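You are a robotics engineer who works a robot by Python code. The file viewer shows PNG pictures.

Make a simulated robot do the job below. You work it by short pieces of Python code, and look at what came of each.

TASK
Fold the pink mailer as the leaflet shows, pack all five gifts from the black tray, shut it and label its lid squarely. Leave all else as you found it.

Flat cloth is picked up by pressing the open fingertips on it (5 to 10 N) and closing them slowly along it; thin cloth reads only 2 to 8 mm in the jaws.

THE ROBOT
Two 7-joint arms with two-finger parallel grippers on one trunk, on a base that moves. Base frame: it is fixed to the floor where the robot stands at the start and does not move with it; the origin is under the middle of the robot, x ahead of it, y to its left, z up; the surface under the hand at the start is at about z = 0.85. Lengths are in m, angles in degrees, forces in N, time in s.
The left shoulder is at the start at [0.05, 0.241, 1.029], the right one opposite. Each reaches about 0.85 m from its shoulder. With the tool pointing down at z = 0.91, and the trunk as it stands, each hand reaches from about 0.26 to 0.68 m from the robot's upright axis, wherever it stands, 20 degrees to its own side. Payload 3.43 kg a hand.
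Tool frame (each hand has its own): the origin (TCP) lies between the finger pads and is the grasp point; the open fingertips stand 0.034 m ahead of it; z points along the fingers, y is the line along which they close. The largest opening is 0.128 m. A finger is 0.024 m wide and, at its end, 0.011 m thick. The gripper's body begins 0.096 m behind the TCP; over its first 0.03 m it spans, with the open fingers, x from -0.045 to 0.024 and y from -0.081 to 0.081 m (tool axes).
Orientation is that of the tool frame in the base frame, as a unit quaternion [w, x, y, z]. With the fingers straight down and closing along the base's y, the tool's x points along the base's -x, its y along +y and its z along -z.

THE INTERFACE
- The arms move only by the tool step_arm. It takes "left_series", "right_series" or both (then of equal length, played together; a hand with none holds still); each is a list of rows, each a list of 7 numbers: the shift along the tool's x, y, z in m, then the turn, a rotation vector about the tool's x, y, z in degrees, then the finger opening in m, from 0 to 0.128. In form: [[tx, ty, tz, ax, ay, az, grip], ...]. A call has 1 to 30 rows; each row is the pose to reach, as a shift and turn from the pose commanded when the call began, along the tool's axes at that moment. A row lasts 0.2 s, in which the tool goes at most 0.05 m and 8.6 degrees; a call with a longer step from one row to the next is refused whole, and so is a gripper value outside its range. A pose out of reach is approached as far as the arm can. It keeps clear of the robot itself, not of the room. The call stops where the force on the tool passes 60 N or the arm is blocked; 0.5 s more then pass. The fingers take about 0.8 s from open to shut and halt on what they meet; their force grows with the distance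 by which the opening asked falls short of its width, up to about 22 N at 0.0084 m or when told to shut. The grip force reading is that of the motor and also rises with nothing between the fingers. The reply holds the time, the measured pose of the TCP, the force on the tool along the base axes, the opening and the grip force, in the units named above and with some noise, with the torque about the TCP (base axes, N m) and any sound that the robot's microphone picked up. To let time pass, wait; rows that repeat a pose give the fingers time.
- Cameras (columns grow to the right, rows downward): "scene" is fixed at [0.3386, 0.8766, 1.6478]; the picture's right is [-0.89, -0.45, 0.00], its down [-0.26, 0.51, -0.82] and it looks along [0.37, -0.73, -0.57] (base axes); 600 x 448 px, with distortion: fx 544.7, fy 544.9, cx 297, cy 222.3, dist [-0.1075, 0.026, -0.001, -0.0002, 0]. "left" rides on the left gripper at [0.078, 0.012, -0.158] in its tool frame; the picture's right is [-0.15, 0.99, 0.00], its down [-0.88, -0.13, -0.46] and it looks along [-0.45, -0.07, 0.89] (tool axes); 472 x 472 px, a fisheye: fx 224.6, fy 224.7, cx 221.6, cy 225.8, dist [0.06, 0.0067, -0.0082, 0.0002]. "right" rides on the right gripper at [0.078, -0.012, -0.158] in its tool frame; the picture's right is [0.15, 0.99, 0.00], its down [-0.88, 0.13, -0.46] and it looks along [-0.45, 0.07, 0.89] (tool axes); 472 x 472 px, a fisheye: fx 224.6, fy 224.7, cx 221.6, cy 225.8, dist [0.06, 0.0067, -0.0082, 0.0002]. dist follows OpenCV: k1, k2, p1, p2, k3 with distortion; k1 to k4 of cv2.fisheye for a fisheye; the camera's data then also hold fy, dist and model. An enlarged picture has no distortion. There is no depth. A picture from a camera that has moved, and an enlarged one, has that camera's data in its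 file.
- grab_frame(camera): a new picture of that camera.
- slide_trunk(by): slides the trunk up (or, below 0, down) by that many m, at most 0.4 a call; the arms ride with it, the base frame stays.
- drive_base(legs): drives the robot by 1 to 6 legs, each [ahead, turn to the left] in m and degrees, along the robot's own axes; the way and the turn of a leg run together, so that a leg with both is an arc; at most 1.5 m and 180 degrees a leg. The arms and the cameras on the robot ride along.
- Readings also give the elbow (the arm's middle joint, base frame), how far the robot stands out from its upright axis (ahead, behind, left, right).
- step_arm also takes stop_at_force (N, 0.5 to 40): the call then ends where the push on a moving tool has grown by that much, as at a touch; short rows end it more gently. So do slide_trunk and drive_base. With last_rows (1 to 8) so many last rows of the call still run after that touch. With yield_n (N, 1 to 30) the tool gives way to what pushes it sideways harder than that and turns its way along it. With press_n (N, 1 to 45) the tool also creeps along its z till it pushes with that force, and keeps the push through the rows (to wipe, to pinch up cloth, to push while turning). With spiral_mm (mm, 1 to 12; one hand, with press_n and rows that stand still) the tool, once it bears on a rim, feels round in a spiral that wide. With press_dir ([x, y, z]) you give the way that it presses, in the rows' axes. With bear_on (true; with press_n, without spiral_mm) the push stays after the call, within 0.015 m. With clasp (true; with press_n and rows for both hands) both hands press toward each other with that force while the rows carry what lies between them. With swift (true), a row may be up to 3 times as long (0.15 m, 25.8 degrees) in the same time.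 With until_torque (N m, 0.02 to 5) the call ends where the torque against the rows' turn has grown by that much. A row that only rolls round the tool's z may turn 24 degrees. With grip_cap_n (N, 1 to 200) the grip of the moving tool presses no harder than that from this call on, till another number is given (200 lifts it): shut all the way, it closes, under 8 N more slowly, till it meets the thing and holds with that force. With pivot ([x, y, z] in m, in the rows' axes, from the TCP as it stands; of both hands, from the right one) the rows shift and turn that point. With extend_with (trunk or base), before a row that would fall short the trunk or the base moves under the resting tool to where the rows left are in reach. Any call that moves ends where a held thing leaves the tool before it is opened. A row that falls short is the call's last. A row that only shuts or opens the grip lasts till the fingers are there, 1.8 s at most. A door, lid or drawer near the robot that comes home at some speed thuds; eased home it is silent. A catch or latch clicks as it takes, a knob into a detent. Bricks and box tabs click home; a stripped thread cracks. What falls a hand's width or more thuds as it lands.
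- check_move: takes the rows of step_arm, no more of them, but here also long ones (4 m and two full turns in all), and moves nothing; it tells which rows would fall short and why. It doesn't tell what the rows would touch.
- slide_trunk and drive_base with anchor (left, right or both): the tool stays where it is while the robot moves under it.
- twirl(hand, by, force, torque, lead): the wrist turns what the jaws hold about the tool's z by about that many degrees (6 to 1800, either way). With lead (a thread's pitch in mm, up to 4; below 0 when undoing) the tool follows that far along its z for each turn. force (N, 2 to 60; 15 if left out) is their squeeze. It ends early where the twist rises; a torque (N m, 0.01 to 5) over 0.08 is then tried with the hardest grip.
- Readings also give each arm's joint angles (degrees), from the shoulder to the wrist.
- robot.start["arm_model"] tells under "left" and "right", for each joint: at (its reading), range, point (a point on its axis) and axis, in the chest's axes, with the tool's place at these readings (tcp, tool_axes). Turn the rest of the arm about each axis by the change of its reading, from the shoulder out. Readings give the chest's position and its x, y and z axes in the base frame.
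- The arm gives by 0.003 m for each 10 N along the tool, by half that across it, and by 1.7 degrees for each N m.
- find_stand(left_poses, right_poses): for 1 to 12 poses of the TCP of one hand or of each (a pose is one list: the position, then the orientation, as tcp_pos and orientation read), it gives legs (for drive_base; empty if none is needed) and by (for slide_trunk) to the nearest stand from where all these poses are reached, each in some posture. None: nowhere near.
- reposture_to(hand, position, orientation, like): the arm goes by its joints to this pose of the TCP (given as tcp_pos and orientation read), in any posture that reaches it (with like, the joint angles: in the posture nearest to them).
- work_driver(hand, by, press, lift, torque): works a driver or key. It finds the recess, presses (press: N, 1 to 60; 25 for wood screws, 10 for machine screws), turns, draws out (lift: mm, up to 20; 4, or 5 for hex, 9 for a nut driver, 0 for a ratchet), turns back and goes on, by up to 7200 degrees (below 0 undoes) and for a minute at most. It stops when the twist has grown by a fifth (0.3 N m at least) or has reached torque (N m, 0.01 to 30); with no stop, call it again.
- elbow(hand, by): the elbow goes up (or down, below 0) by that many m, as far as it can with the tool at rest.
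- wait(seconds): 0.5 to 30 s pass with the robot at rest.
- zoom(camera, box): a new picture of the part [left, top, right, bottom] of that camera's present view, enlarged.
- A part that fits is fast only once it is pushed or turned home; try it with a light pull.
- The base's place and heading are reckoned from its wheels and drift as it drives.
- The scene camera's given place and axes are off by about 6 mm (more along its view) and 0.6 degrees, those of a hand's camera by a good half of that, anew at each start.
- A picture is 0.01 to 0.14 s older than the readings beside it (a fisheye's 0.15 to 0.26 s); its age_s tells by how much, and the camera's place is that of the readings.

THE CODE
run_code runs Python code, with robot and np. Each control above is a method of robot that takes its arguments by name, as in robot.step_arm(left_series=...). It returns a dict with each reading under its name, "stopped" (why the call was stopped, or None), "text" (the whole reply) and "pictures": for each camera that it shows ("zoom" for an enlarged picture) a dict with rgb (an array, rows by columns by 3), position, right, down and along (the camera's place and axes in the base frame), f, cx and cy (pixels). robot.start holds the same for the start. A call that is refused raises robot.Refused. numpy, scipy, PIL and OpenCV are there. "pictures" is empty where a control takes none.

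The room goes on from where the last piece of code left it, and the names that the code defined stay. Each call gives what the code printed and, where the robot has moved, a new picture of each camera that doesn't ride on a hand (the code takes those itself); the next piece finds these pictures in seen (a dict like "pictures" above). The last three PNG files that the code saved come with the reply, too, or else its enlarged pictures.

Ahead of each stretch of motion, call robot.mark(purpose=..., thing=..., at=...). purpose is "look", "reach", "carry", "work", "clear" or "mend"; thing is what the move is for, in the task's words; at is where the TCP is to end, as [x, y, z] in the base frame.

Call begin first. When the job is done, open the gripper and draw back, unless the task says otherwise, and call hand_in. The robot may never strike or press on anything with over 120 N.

Request:
begin()

```text
The code runs in /workdir/runs/start0.
clock: 0.0
left_tcp_pos: [0.508, 0.2143, 1.0663]
left_orientation: [0.0, -0.001, 1.0, 0.0]
left_force: [0.9, 0.6, 0.3]
left_torque: [-0.03, 0.01, 0.01]
left_width: 0.1279
left_finger_force: 0.0
left_joint angles: [119.9, 29.6, -88.1, 66.1, -71.6, 115.2, -138.8]
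left_elbow: [0.2933, 0.3767, 1.1691]
right_tcp_pos: [0.5026, -0.1499, 1.0455]
right_orientation: [0.0, 0.0, 1.0, 0.0]
right_force: [0.4, 0.0, -0.4]
right_torque: [-0.01, 0.0, -0.01]
right_width: 0.1279
right_finger_force: 0.0
right_joint angles: [113.7, 23.2, -80.3, 68.3, -75.4, 115.2, -129.8]
right_elbow: [0.3174, -0.344, 1.15]
trunk travel left (down, up): [-0.2, 0.201]
robot x, y, heading: [0.0015, 0.0015, 0.1]
stands out: [0.555, 0.28, 0.44, 0.413]
chest position: [0.0006, 0.0005, 1.0284]
chest axes: [[1.0, 0.0, 0.0], [0.0, 1.0, 0.0], [0.0, 0.0, 1.0]]
at 0 s; pictures: scene
```

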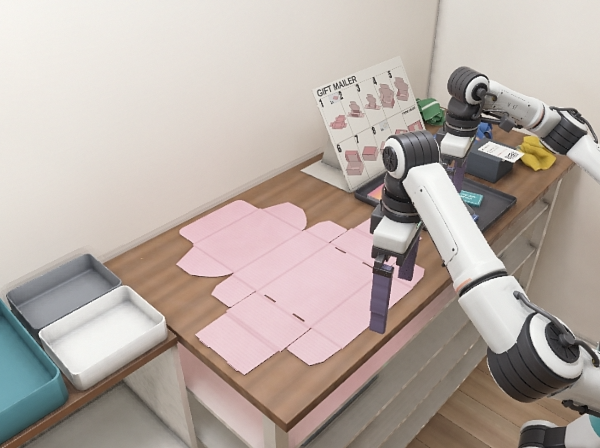

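```python
from PIL import Image
import cv2
print(robot.start.keys())
print(robot.start['arm_model'])
def save(p,name,scale=1):
    im=Image.fromarray(p['rgb'])
    if scale!=1: im=im.resize((int(im.width*scale),int(im.height*scale)),Image.LANCZOS)
    im.save(name)
r=robot.grab_frame('left');L0=r['pictures']['left'];save(L0,'l.png',2)
r=robot.grab_frame('right');R0=r['pictures']['right'];save(R0,'r.png',2)
r=robot.zoom(camera='scene',box=[305,50,435,190]);Z=r['pictures']['zoom'];save(Z,'z.png')
print({k:v for k,v in Z.items() if k!='rgb'},Z['rgb'].shape)
print({k:v for k,v in L0.items() if k!='rgb'})
print(r.keys())
```

```text
dict_keys(['stopped', 'text', 'clock', 'left_tcp_pos', 'left_orientation', 'left_force', 'left_torque', 'left_width', 'left_finger_force', 'left_joint angles', 'left_elbow', 'right_tcp_pos', 'right_orientation', 'right_force', 'right_torque', 'right_width', 'right_finger_force', 'right_joint angles', 'right_elbow', 'trunk travel left (down, up)', 'robot x, y, heading', 'stands out', 'chest position', 'chest axes', 'pictures', 'arm_model'])
{'left': {'at': [119.85, 29.59, -88.14, 66.13, -71.63, 115.16, -138.79], 'range': [[-66.0, 170.0], [-23.0, 147.0], [-147.0, 147.0], [2.0, 144.0], [-164.0, 164.0], [-115.0, 115.0], [-172.0, 172.0]], 'point': [[0.05, 0.1767, 0.0], [0.05, 0.2411, 0.0], [0.1201, 0.2871, 0.0403], [0.292, 0.3768, 0.1397], [0.368, 0.3358, 0.1862], [0.5071, 0.2144, 0.273], [0.5071, 0.2144, 0.218]], 'axis': [[0.0, -1.0, 0.0], [-0.4977, 0.0, 0.8673], [-0.7542, -0.4938, -0.4328], [0.5114, -0.0282, -0.8589], [-0.6819, 0.595, -0.4255], [0.6575, 0.7534, -0.0002], [-0.0001, 0.0004, 1.0]], 'slides': [False, False, False, False, False, False, False], 'tcp': [0.5071, 0.2143, 0.037], 'tool_axes': [[-1.0, -0.0017, -0.0001], [-0.0017, 1.0, -0.0004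], [0.0001, -0.0004, -1.0]]}, 'right': {'at': [113.75, 23.24, -80.34, 68.26, -75.36, 115.16, -129.8], 'range': [[-66.0, 170.0], [-23.0, 147.0], [-147.0, 147.0], [2.0, 144.0], [-164.0, 164.0], [-115.0, 115.0], [-172.0, 172.0]], 'point': [[0.05, -0.1768, 0.0], [0.05, -0.2412, 0.0], [0.1282, -0.2778, 0.0344], [0.3165, -0.3454, 0.1209], [0.3856, -0.2926, 0.1663], [0.5038, -0.1508, 0.2531], [0.5038, -0.1508, 0.1981]], 'axis': [[0.0, -1.0, 0.0], [0.4027, 0.0, -0.9153], [0.8411, -0.3946, 0.37], [-0.4576, -0.1542, 0.8757], [0.5795, 0.6953, 0.4253], [-0.7682, 0.6402, 0.0], [0.0, 0.0, -1.0]], 'slides': [False, False, False, False, False, False, False], 'tcp': [0.5038, -0.1508, 0.0171], 'tool_axes': [[-1.0, 0.0002, 0.0], [0.0002, 1.0, 0.0], [0.0, 0.0, -1.0]]}}
Traceback (most recent call last):
  File "code1", line 9, in <module>
    r=robot.grab_frame('left');L0=r['pictures']['left'];save(L0,'l.png',2)
TypeError: Robot.__getattr__.<locals>.call() takes 0 positional arguments but 1 was given
at 0 s; pictures: none, as the robot has not moved
```

```python
r=robot.grab_frame(camera='left');L0=r['pictures']['left'];save(L0,'l.png',2)
r=robot.grab_frame(camera='right');R0=r['pictures']['right'];save(R0,'r.png',2)
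r=robot.zoom(camera='scene',box=[305,50,435,190]);Z=r['pictures']['zoom'];save(Z,'z.png')
print({k:v for k,v in Z.items() if k!='rgb'},Z['rgb'].shape)
print({k:v for k,v in L0.items() if k!='rgb'})
S0=robot.start['pictures']['scene']
print({k:v for k,v in S0.items() if k!='rgb'})
print(r.keys())
```

```text
{'position': array([0.3386, 0.8766, 1.6478]), 'right': array([-0.8919, -0.4522,  0.    ]), 'down': array([-0.2566,  0.5061, -0.8234]), 'along': array([ 0.3724, -0.7344, -0.5675]), 'f': 1704.1, 'cx': 67.8, 'cy': 547.7, 'age_s': 0.072} (447, 600, 3)
{'position': array([0.4298, 0.2254, 1.2216]), 'right': array([0.1459, 0.9893, 0.0012]), 'down': array([ 0.8801, -0.1304,  0.4565]), 'along': array([ 0.4517, -0.0655, -0.8897]), 'f': 224.6, 'cx': 221.6, 'cy': 225.8, 'fy': 224.7, 'dist': array([ 0.06  ,  0.0067, -0.0082,  0.0002]), 'model': 'fisheye', 'age_s': 0.23}
{'position': array([0.3386, 0.8766, 1.6478]), 'right': array([-0.8919, -0.4522,  0.    ]), 'down': array([-0.2566,  0.5061, -0.8234]), 'along': array([ 0.3724, -0.7344, -0.5675]), 'f': 544.7, 'cx': 297.0, 'cy': 222.3, 'fy': 544.9, 'dist': array([-0.1075,  0.026 , -0.001 , -0.0002,  0.    ]), 'model': 'radial', 'age_s': 0.072}
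dict_keys(['stopped', 'text', '3.13 times; it has an f, cx and cy of its own', 'pictures'])
at 0 s; pictures: l.png, r.png, z.png
```

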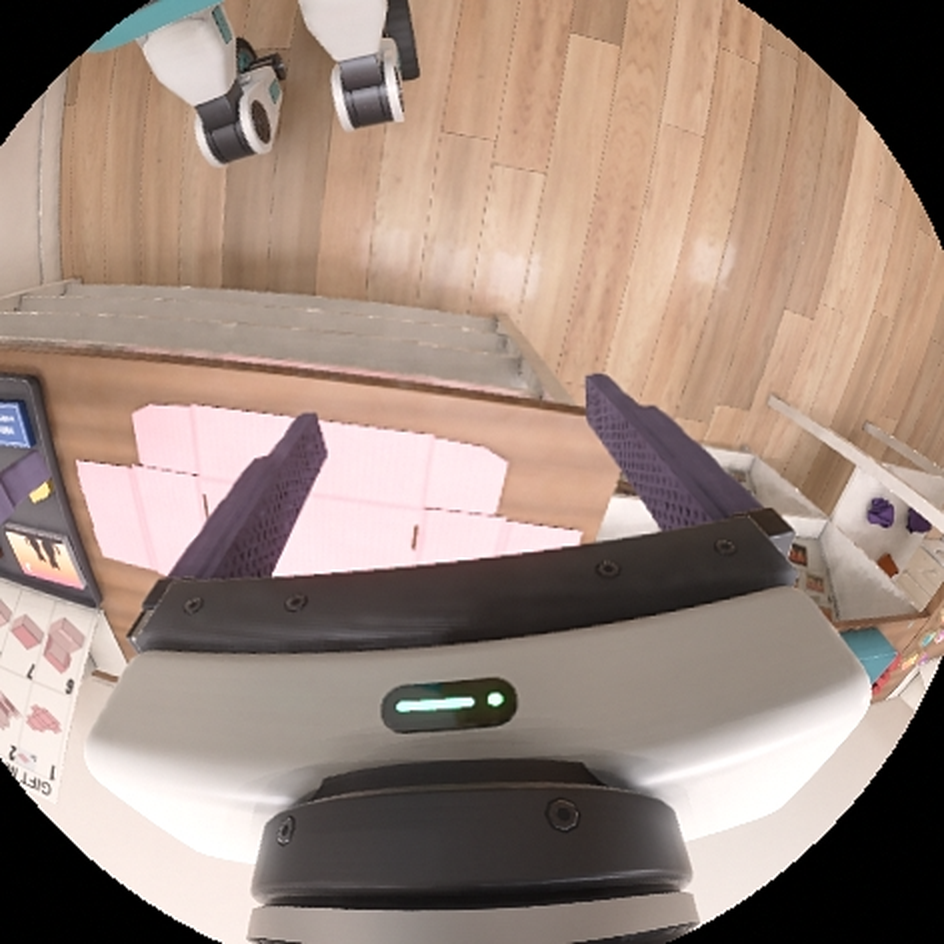

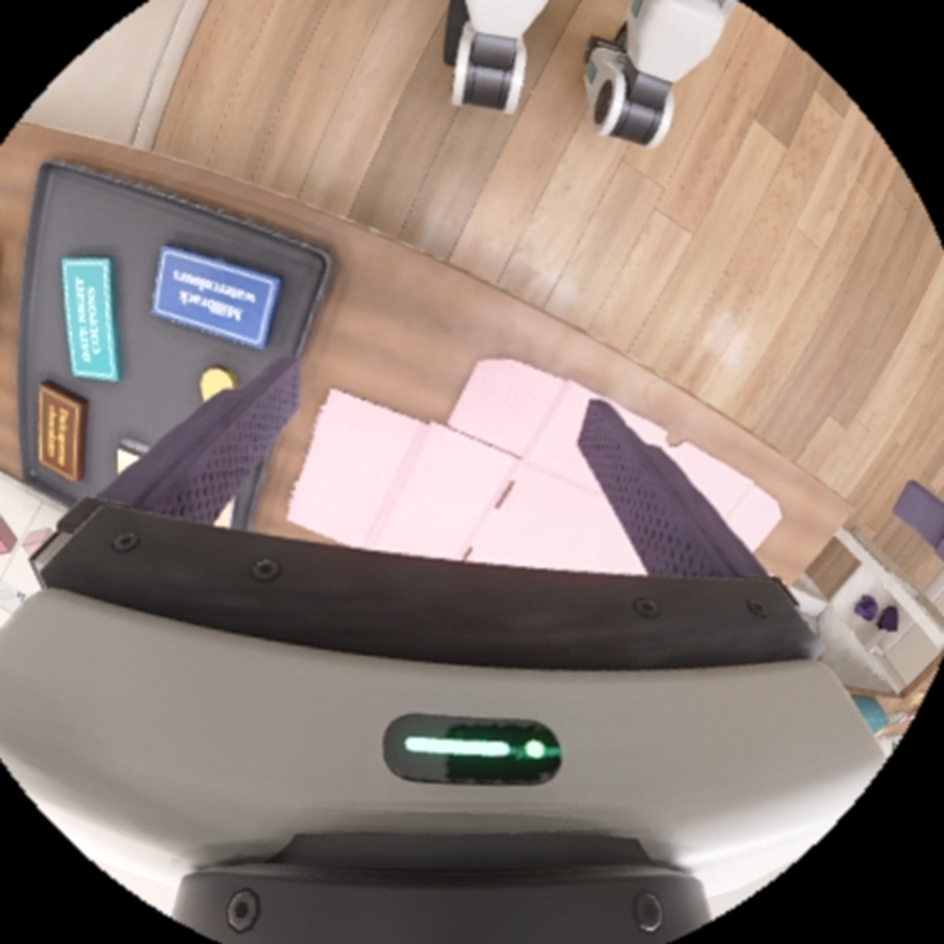

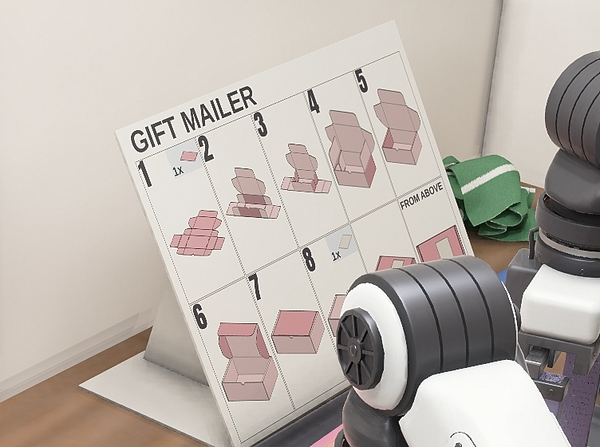

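```python
def zm(cam,box,name,scale=1):
    r=robot.zoom(camera=cam,box=box);Z=r['pictures']['zoom'];save(Z,name,scale);return Z
Z1=zm('scene',[318,85,388,140],'z1.png',2)
Z2=zm('scene',[360,68,420,120],'z2.png',2)
Z3=zm('scene',[335,115,425,185],'z3.png',2)
```

```text
at 0 s; pictures: z1.png, z2.png, z3.png
```

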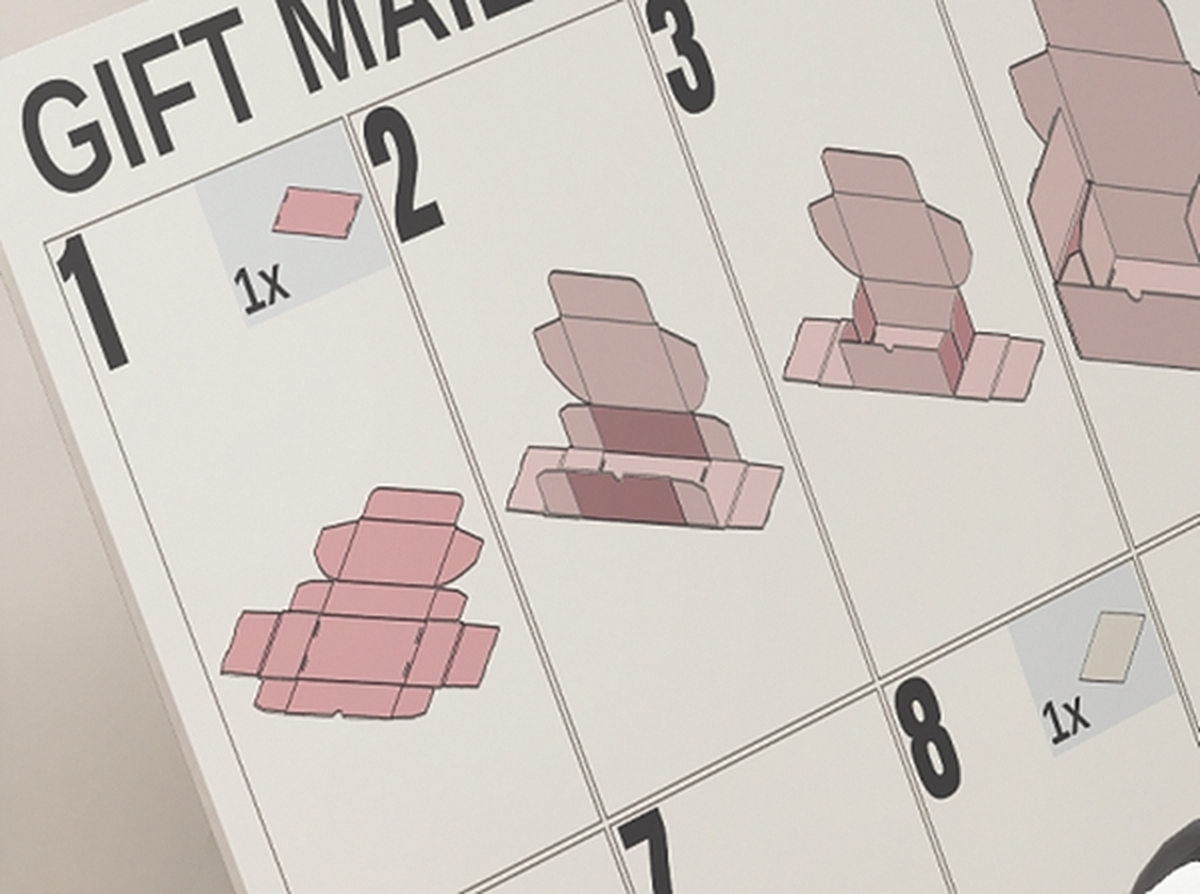

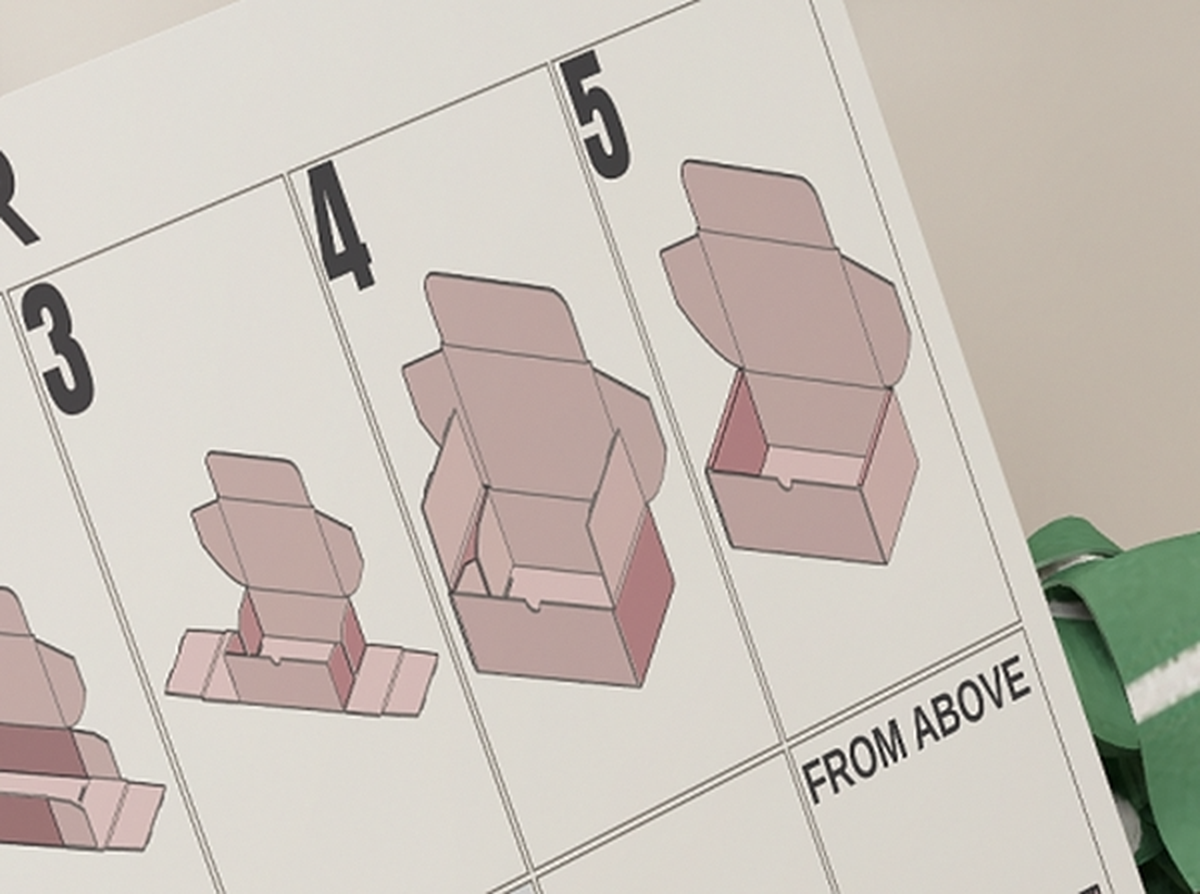

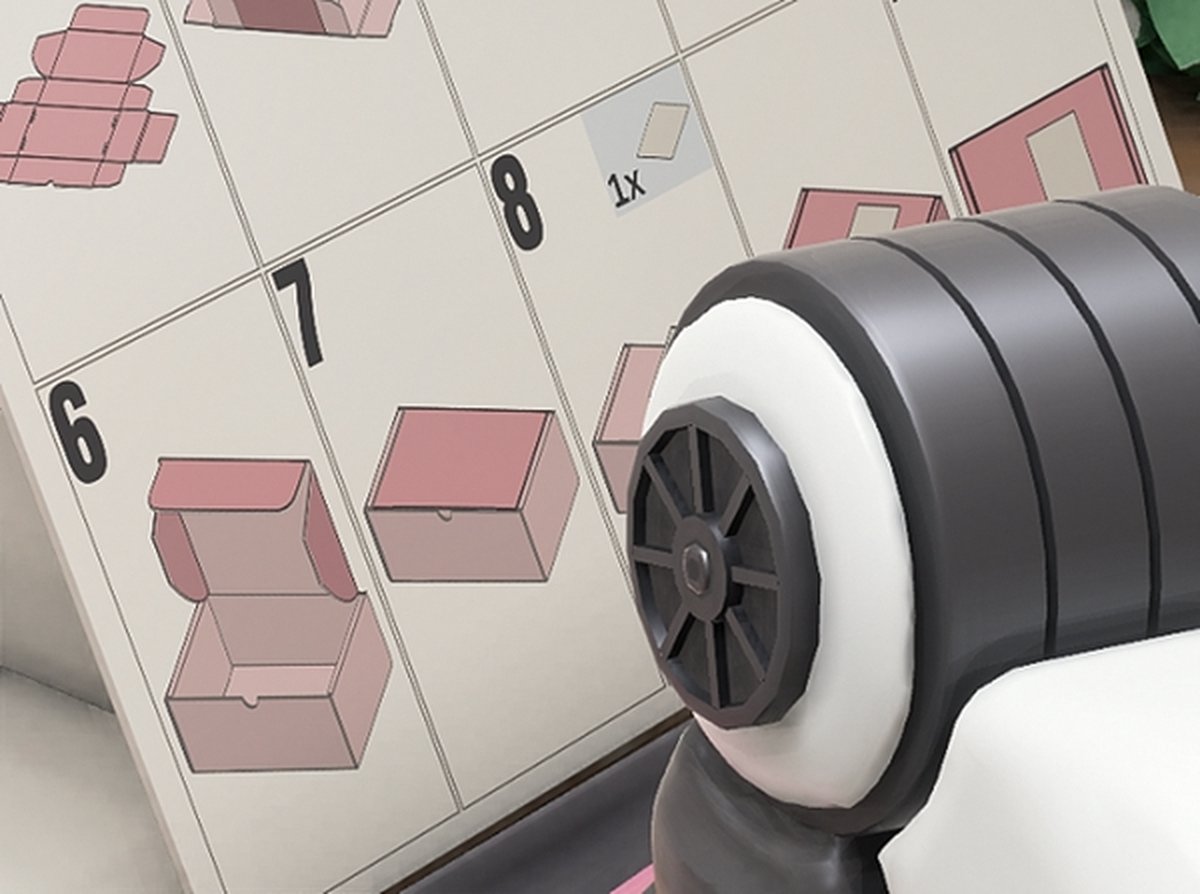

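```python
Za=zm('scene',[165,180,435,385],'z1.png',2)
Zb=zm('scene',[430,110,570,240],'z2.png',2)
Zc=zm('left',[0,280,80,420],'z3.png',1.5)
```

```text
at 0 s; pictures: z1.png, z2.png, z3.png
```

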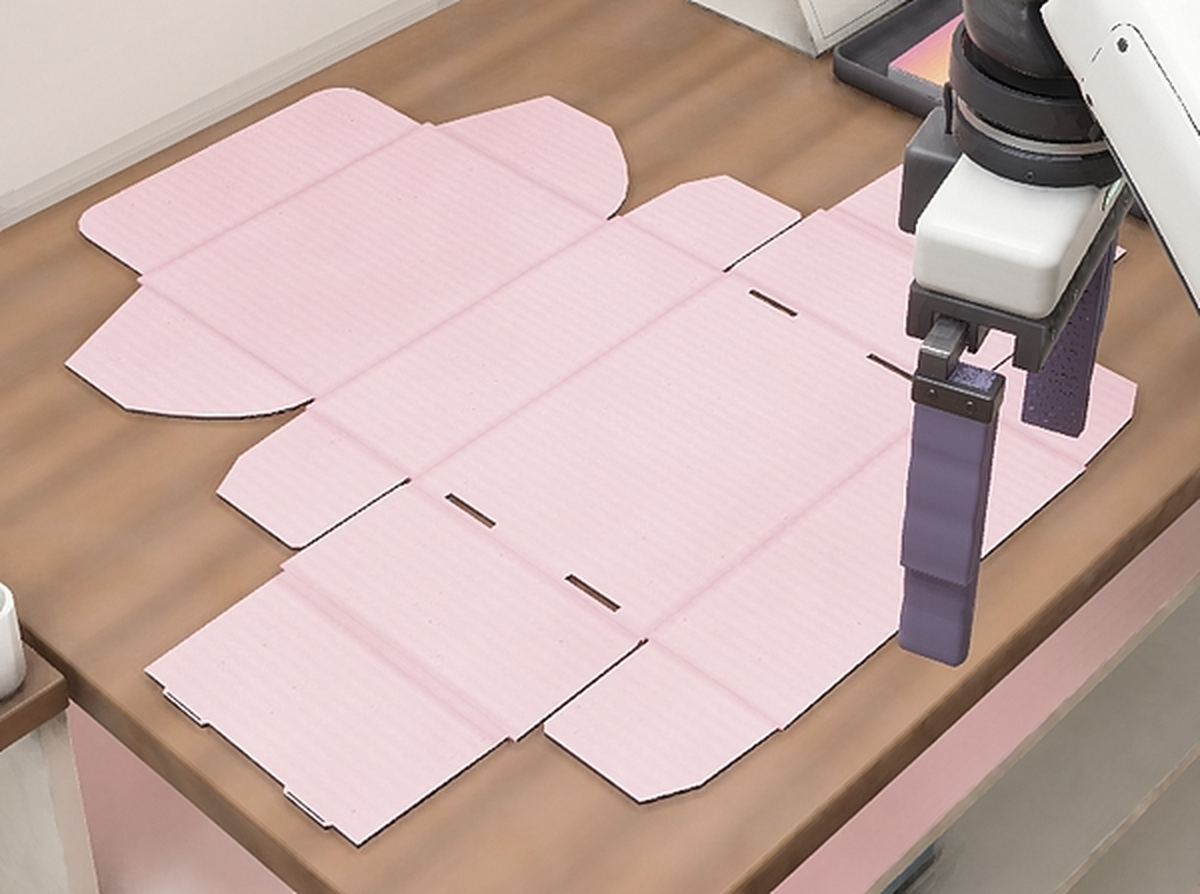

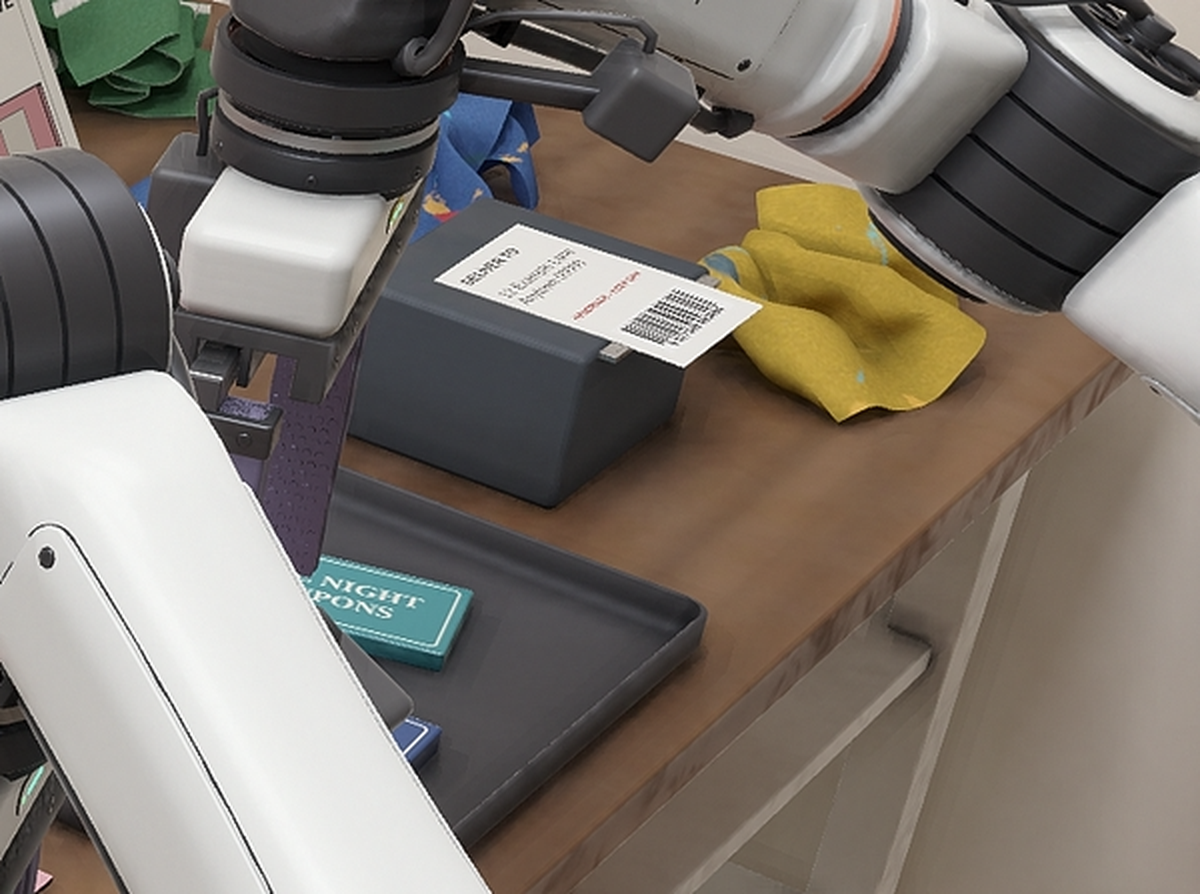

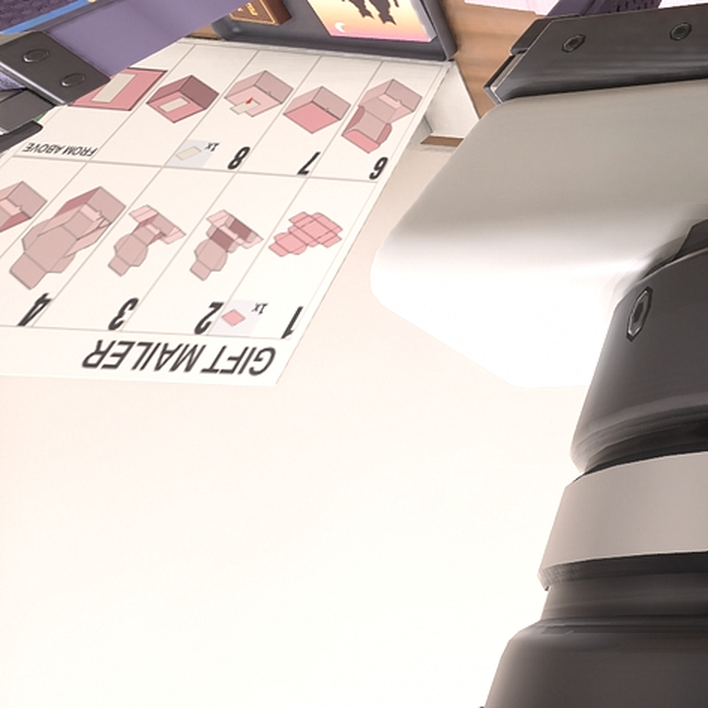

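```python
def ray(p,u,v):
    m=p.get('model')
    pt=np.array([[[u,v]]],float)
    K=np.array([[p['f'],0,p['cx']],[0,p.get('fy',p['f']),p['cy']],[0,0,1]])
    if m=='fisheye': x,y=cv2.fisheye.undistortPoints(pt,K,np.array(p['dist'],float))[0,0]
    elif m=='radial': x,y=cv2.undistortPoints(pt,K,np.array(p['dist'],float))[0,0]
    else: x,y=(u-p['cx'])/p['f'],(v-p['cy'])/p['f']
    d=x*np.array(p['right'])+y*np.array(p['down'])+np.array(p['along'])
    return np.array(p['position']),d/np.linalg.norm(d)
def onz(p,u,v,z=0.85,s=1):
    if s!=1: u=(u+0.5)/s-0.5;v=(v+0.5)/s-0.5
    o,d=ray(p,u,v);return o+d*(z-o[2])/d[2]
def proj(p,P):
    P=np.atleast_2d(np.array(P,float))-np.array(p['position'])
    c=np.stack([P@p['right'],P@p['down'],P@p['along']],1)
    m=p.get('model')
    K=np.array([[p['f'],0,p['cx']],[0,p.get('fy',p['f']),p['cy']],[0,0,1]])
    if m=='fisheye':
        r=np.hypot(c[:,0],c[:,1]);th=np.arctan2(r,c[:,2]);k=p['dist']
        td=th*(1+k[0]*th**2+k[1]*th**4+k[2]*th**6+k[3]*th**8)
        r=np.maximum(r,1e-9)
        return np.stack([p['cx']+p['f']*td*c[:,0]/r,p['cy']+p.get('fy',p['f'])*td*c[:,1]/r],1)
    if m=='radial':
        x=c[:,0]/c[:,2];y=c[:,1]/c[:,2];k1,k2,p1,p2,k3=p['dist'];r2=x*x+y*y;g=1+k1*r2+k2*r2**2+k3*r2**3
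        xd=x*g+2*p1*x*y+p2*(r2+2*x*x);yd=y*g+p1*(r2+2*y*y)+2*p2*x*y
        return np.stack([p['cx']+p['f']*xd,p['cy']+p['fy']*yd],1)
    return np.stack([p['cx']+p['f']*c[:,0]/c[:,2],p['cy']+p['f']*c[:,1]/c[:,2]],1)
def tri(obs):
    A=np.zeros((3,3));b=np.zeros(3)
    for o,d in obs:
        M=np.eye(3)-np.outer(d,d);A+=M;b+=M@o
    P=np.linalg.solve(A,b)
    return P,[np.linalg.norm(np.cross(P-o,d)) for o,d in obs]
def ortho(p,xr,yr,z=0.852,res=0.0005,grid=0.05):
    # picture: up = +x, left = +y
    xs=np.arange(xr[1],xr[0],-res);ys=np.arange(yr[1],yr[0],-res)
    X,Y=np.meshgrid(xs,ys,indexing='ij')
    uv=proj(p,np.stack([X.ravel(),Y.ravel(),np.full(X.size,z)],1)).reshape(X.shape+(2,)).astype(np.float32)
    im=cv2.remap(np.ascontiguousarray(p['rgb']),uv[...,0],uv[...,1],cv2.INTER_CUBIC)
    if grid:
        for x in np.arange(np.ceil(xr[0]/grid)*grid,xr[1],grid):
            v=int(round((xr[1]-x)/res));cv2.line(im,(0,v),(12,v),(0,0,255),1);cv2.putText(im,'%.2f'%x,(14,v+4),0,0.4,(0,0,255))
            for y in np.arange(np.ceil(yr[0]/grid)*grid,yr[1],grid):
                u=int(round((yr[1]-y)/res));cv2.drawMarker(im,(u,v),(0,0,255),cv2.MARKER_CROSS,5,1)
        for y in np.arange(np.ceil(yr[0]/grid)*grid,yr[1],grid):
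            u=int(round((yr[1]-y)/res));cv2.putText(im,'%.2f'%y,(u-14,12),0,0.4,(0,0,255))
    return im
Image.fromarray(ortho(Za,(0.35,0.95),(-0.2,0.45),res=0.0006)).save('o1.png')
np.set_printoptions(precision=4,suppress=True,linewidth=160)
for n,(u,v) in dict(baseBL=(409,481),baseFL=(645,641),baseBR=(725,271),lidBL=(313,401),lidBR=(618,217),lidFL=(139,280),lidFR=(433,125),sideL_B=(281,570),sideL_F=(513,741),innerB=(145,670),innerF=(359,844),frontTL=(783,730),frontTR=(1086,467)).items():
    print(n,onz(Za,u,v,0.852,2))
Zd=zm('left',[0,295,45,335],'z3.png',1.5)
Ze=zm('scene',[380,105,430,150],'z2.png',1.5)
```

```text
baseBL [0.821  0.1245 0.852 ]
baseFL [0.6662 0.1706 0.852 ]
baseBR [ 0.7509 -0.1102  0.852 ]
lidBL [0.8981 0.0931 0.852 ]
lidBR [ 0.8286 -0.1302  0.852 ]
lidFL [1.0431 0.0475 0.852 ]
lidFR [ 0.975  -0.1668  0.852 ]
sideL_B [0.8436 0.2078 0.852 ]
sideL_F [0.6921 0.2523 0.852 ]
innerB [0.8636 0.2913 0.852 ]
innerF [0.7233 0.3324 0.852 ]
frontTL [0.5873 0.192  0.852 ]
frontTR [ 0.5184 -0.0408  0.852 ]
at 0 s; pictures: o1.png, z3.png, z2.png
```

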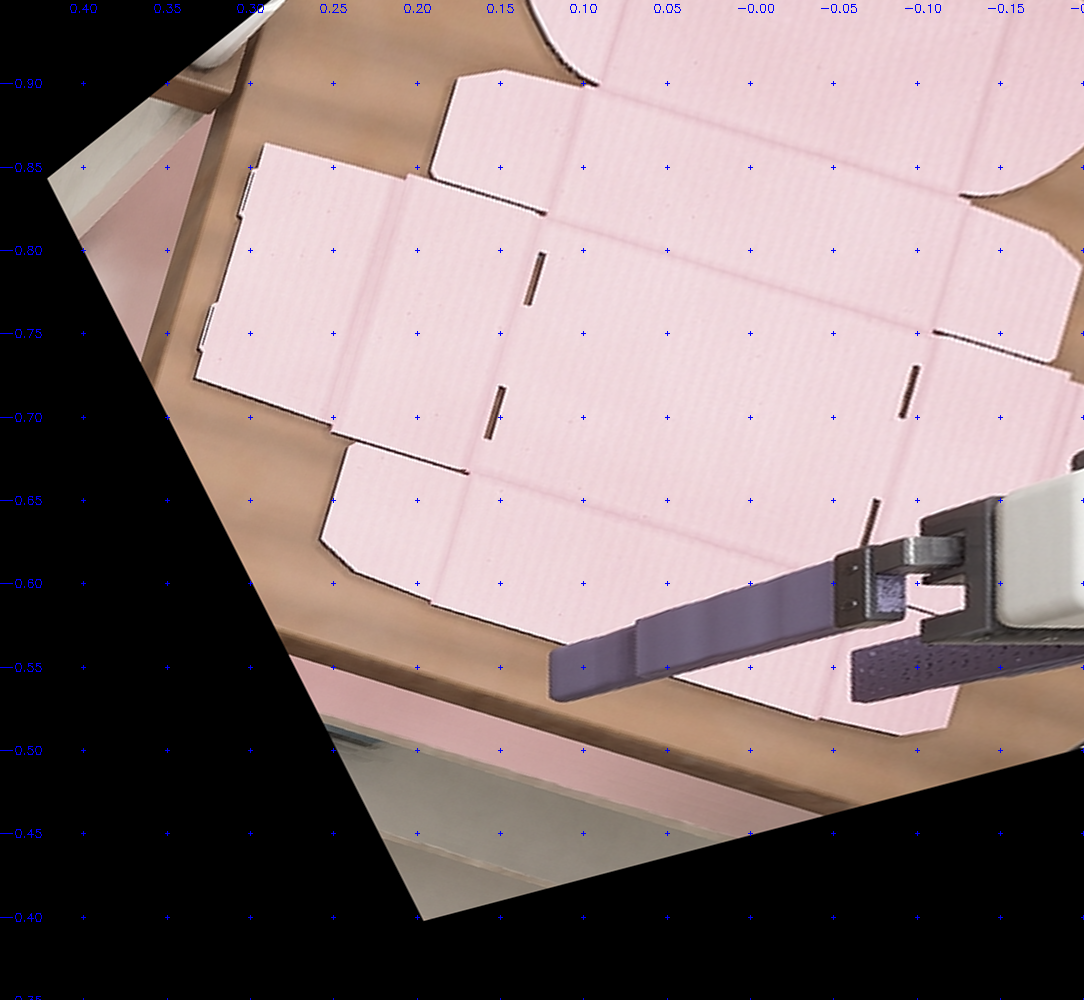

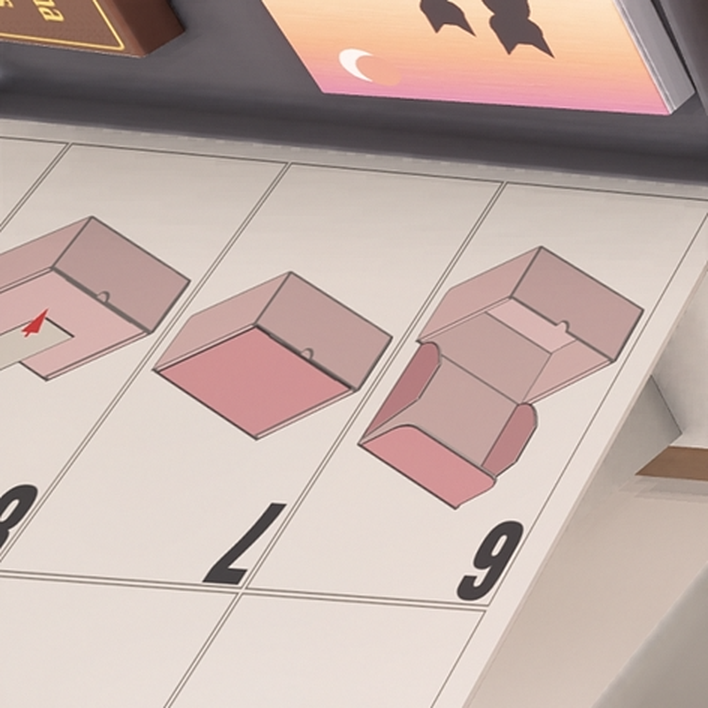

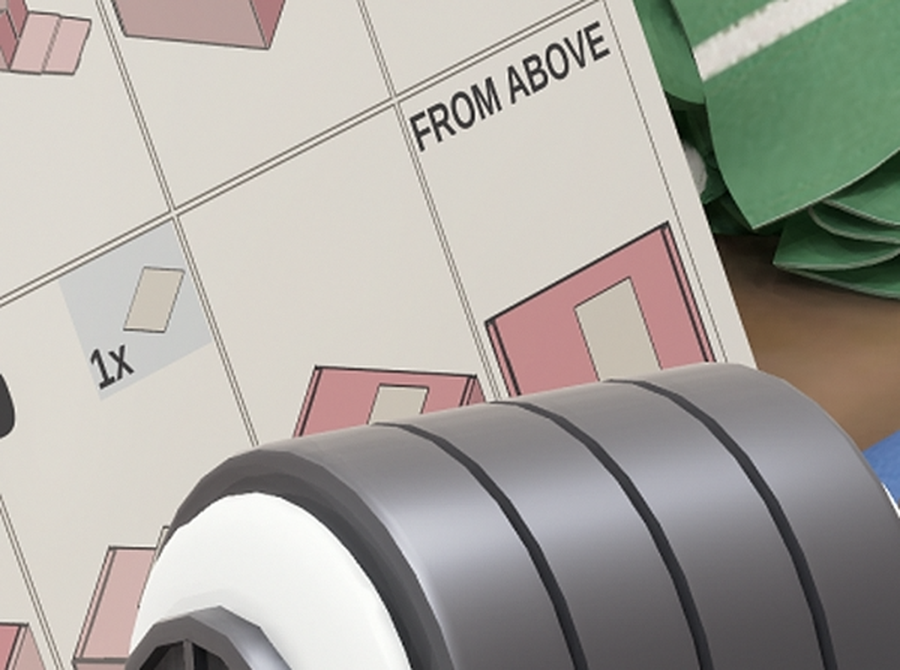

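```python
ZL=zm('left',[30,170,310,300],'z1.png',2)
ZR=zm('right',[130,160,400,300],'z2.png',2)
ZT=zm('right',[0,70,180,270],'z3.png',2)
```

```text
at 0 s; pictures: z1.png, z2.png, z3.png
```

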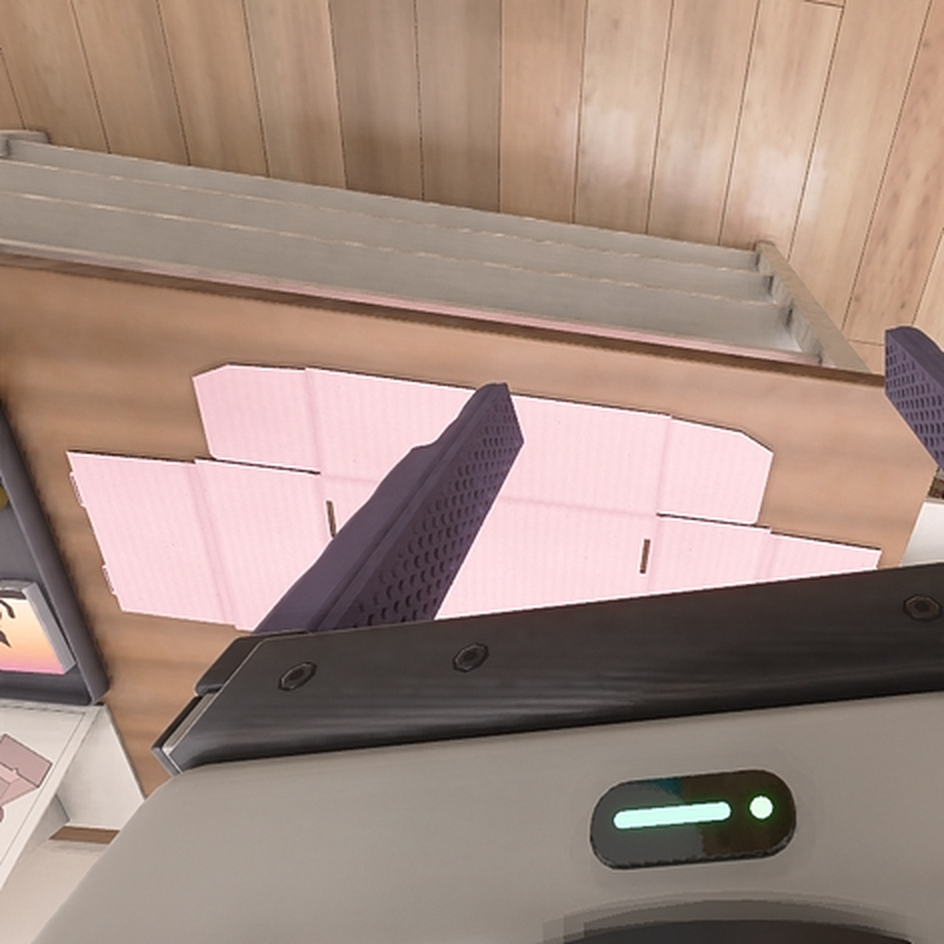

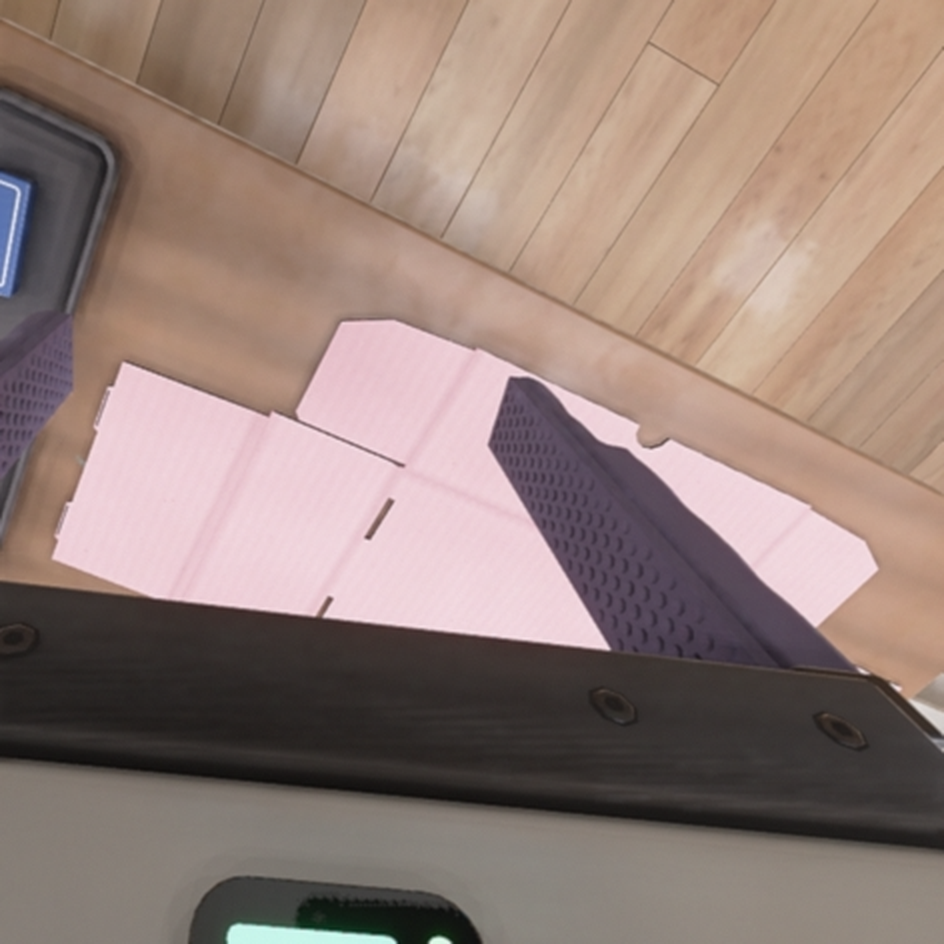

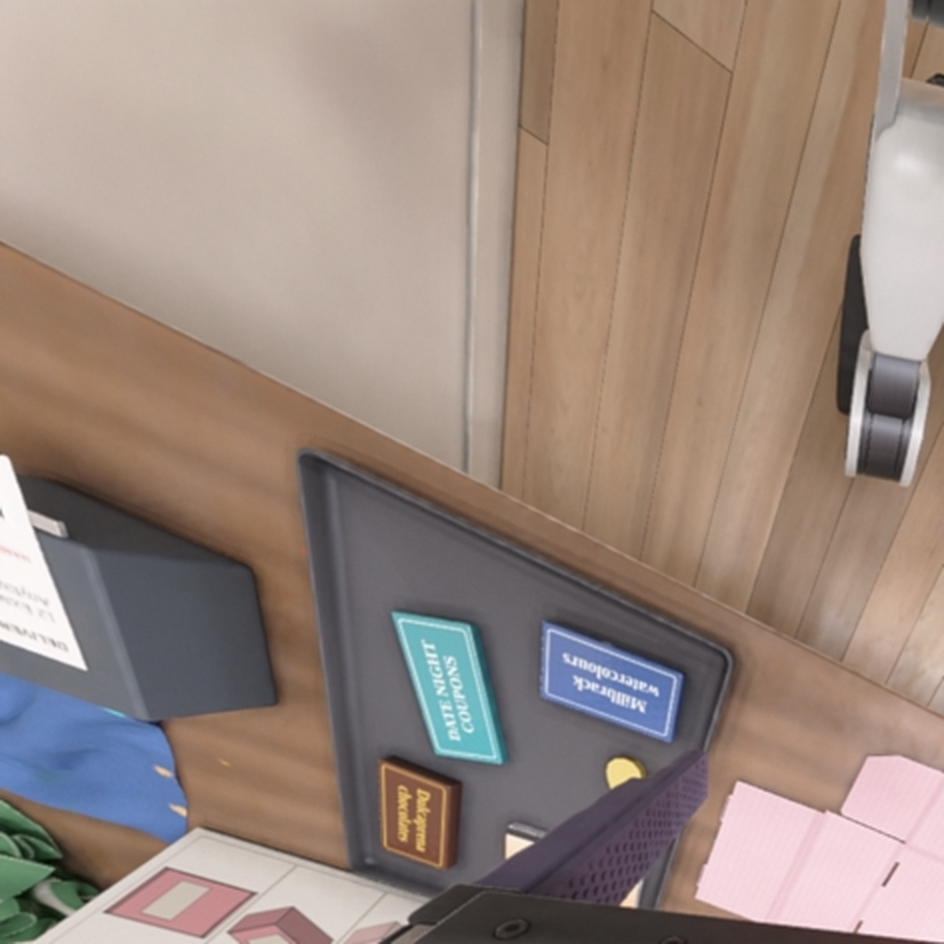

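```python
def rs(p,u,v,s=2): return ray(p,(u+0.5)/s-0.5,(v+0.5)/s-0.5)
pts={
'frontTL':[(Za,783,730),(ZL,670,416),(ZR,810,506)],
'frontTR':[(Za,1086,467),(ZL,307,368),(ZR,476,349)],
'baseFL':[(Za,645,641),(ZL,657,514)],
'baseFR':[(ZL,320,473),(ZR,405,465)],
'innerRF':[(Za,1126,252),(ZL,68,451),(ZR,123,362)],
'innerLF':[(Za,359,844),(ZL,880,549)],
'earFL':[(Za,641,801),(ZL,773,451),(ZR,878,568)],
}
for n,o in pts.items():
    P,e=tri([rs(*a) for a in o]);print(n,P,np.round(e,4),[onz(a[0],a[1],a[2],0.852,2)[:2] for a in o])
Zl=zm('right',[0,200,50,290],'z1.png',2)
Zg=zm('left',[0,180,60,310],'z2.png',2)
```

```text
frontTL [0.5918 0.1922 0.855 ] [0.0052 0.0064 0.0012] [array([0.5873, 0.192 ]), array([0.6002, 0.1914]), array([0.5919, 0.1943])]
frontTR [ 0.5254 -0.0394  0.8495] [0.0073 0.0092 0.0023] [array([ 0.5184, -0.0408]), array([ 0.5327, -0.0331]), array([ 0.5229, -0.042 ])]
baseFL [0.6682 0.172  0.8571] [0.004 0.004] [array([0.6662, 0.1706]), array([0.6762, 0.1698])]
baseFR [ 0.608  -0.0622  0.8438] [0.0033 0.0033] [array([ 0.6078, -0.0571]), array([ 0.6003, -0.0648])]
innerRF [ 0.5621 -0.2373  0.8437] [0.0085 0.009  0.0013] [array([ 0.5527, -0.2312]), array([ 0.566 , -0.2204]), array([ 0.5591, -0.2369])]
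innerLF [0.7271 0.33   0.852 ] [0.0037 0.0037] [array([0.7233, 0.3324]), array([0.7316, 0.3296])]
earFL [0.6289 0.2579 0.8563] [0.004  0.0049 0.0009] [array([0.6264, 0.2572]), array([0.6367, 0.2571]), array([0.6304, 0.2632])]
at 0 s; pictures: z1.png, z2.png
```

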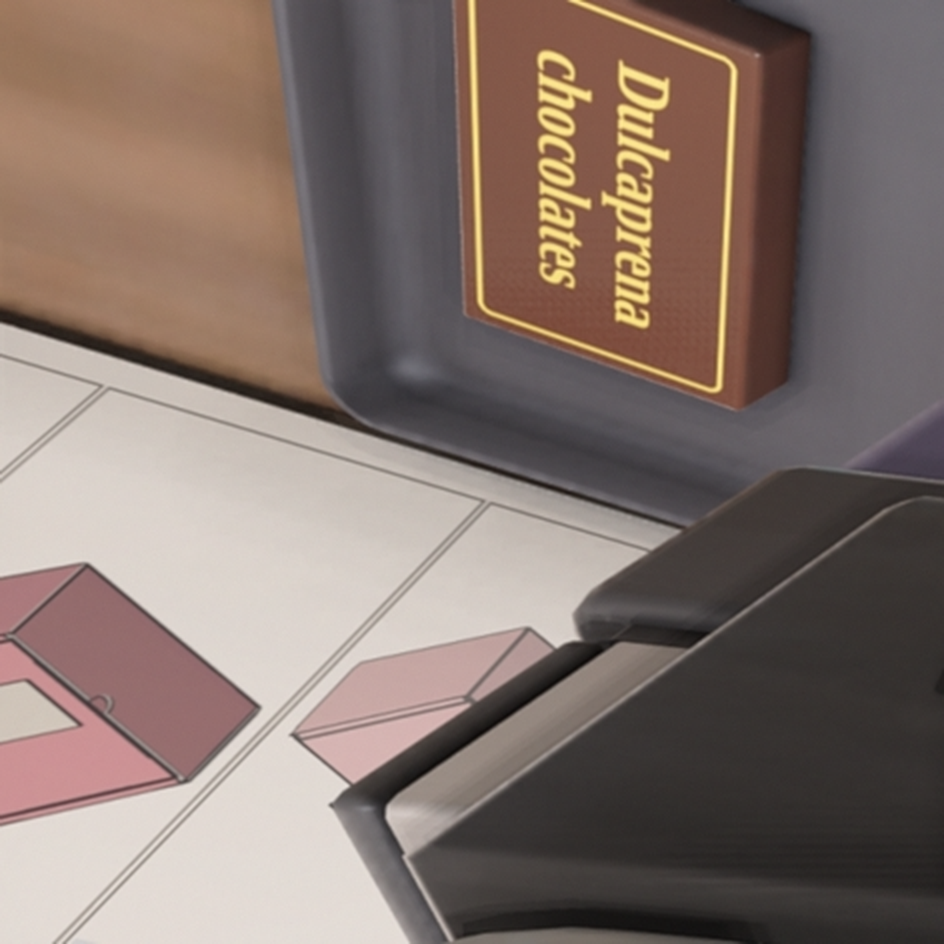

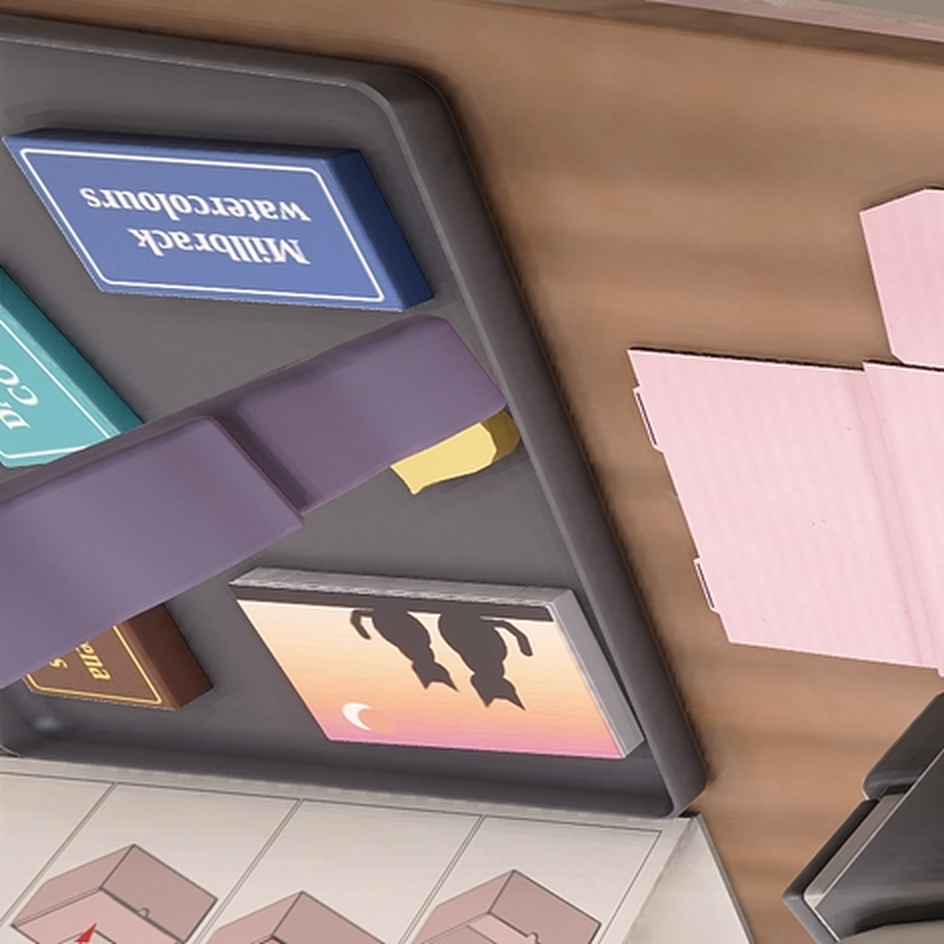

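```python
Zq=zm('scene',[190,320,270,380],'z1.png',2)
Zw=zm('scene',[345,290,405,340],'z2.png',2)
Zx=zm('scene',[170,195,270,285],'z3.png',2)
```

```text
at 0 s; pictures: z1.png, z2.png, z3.png
```

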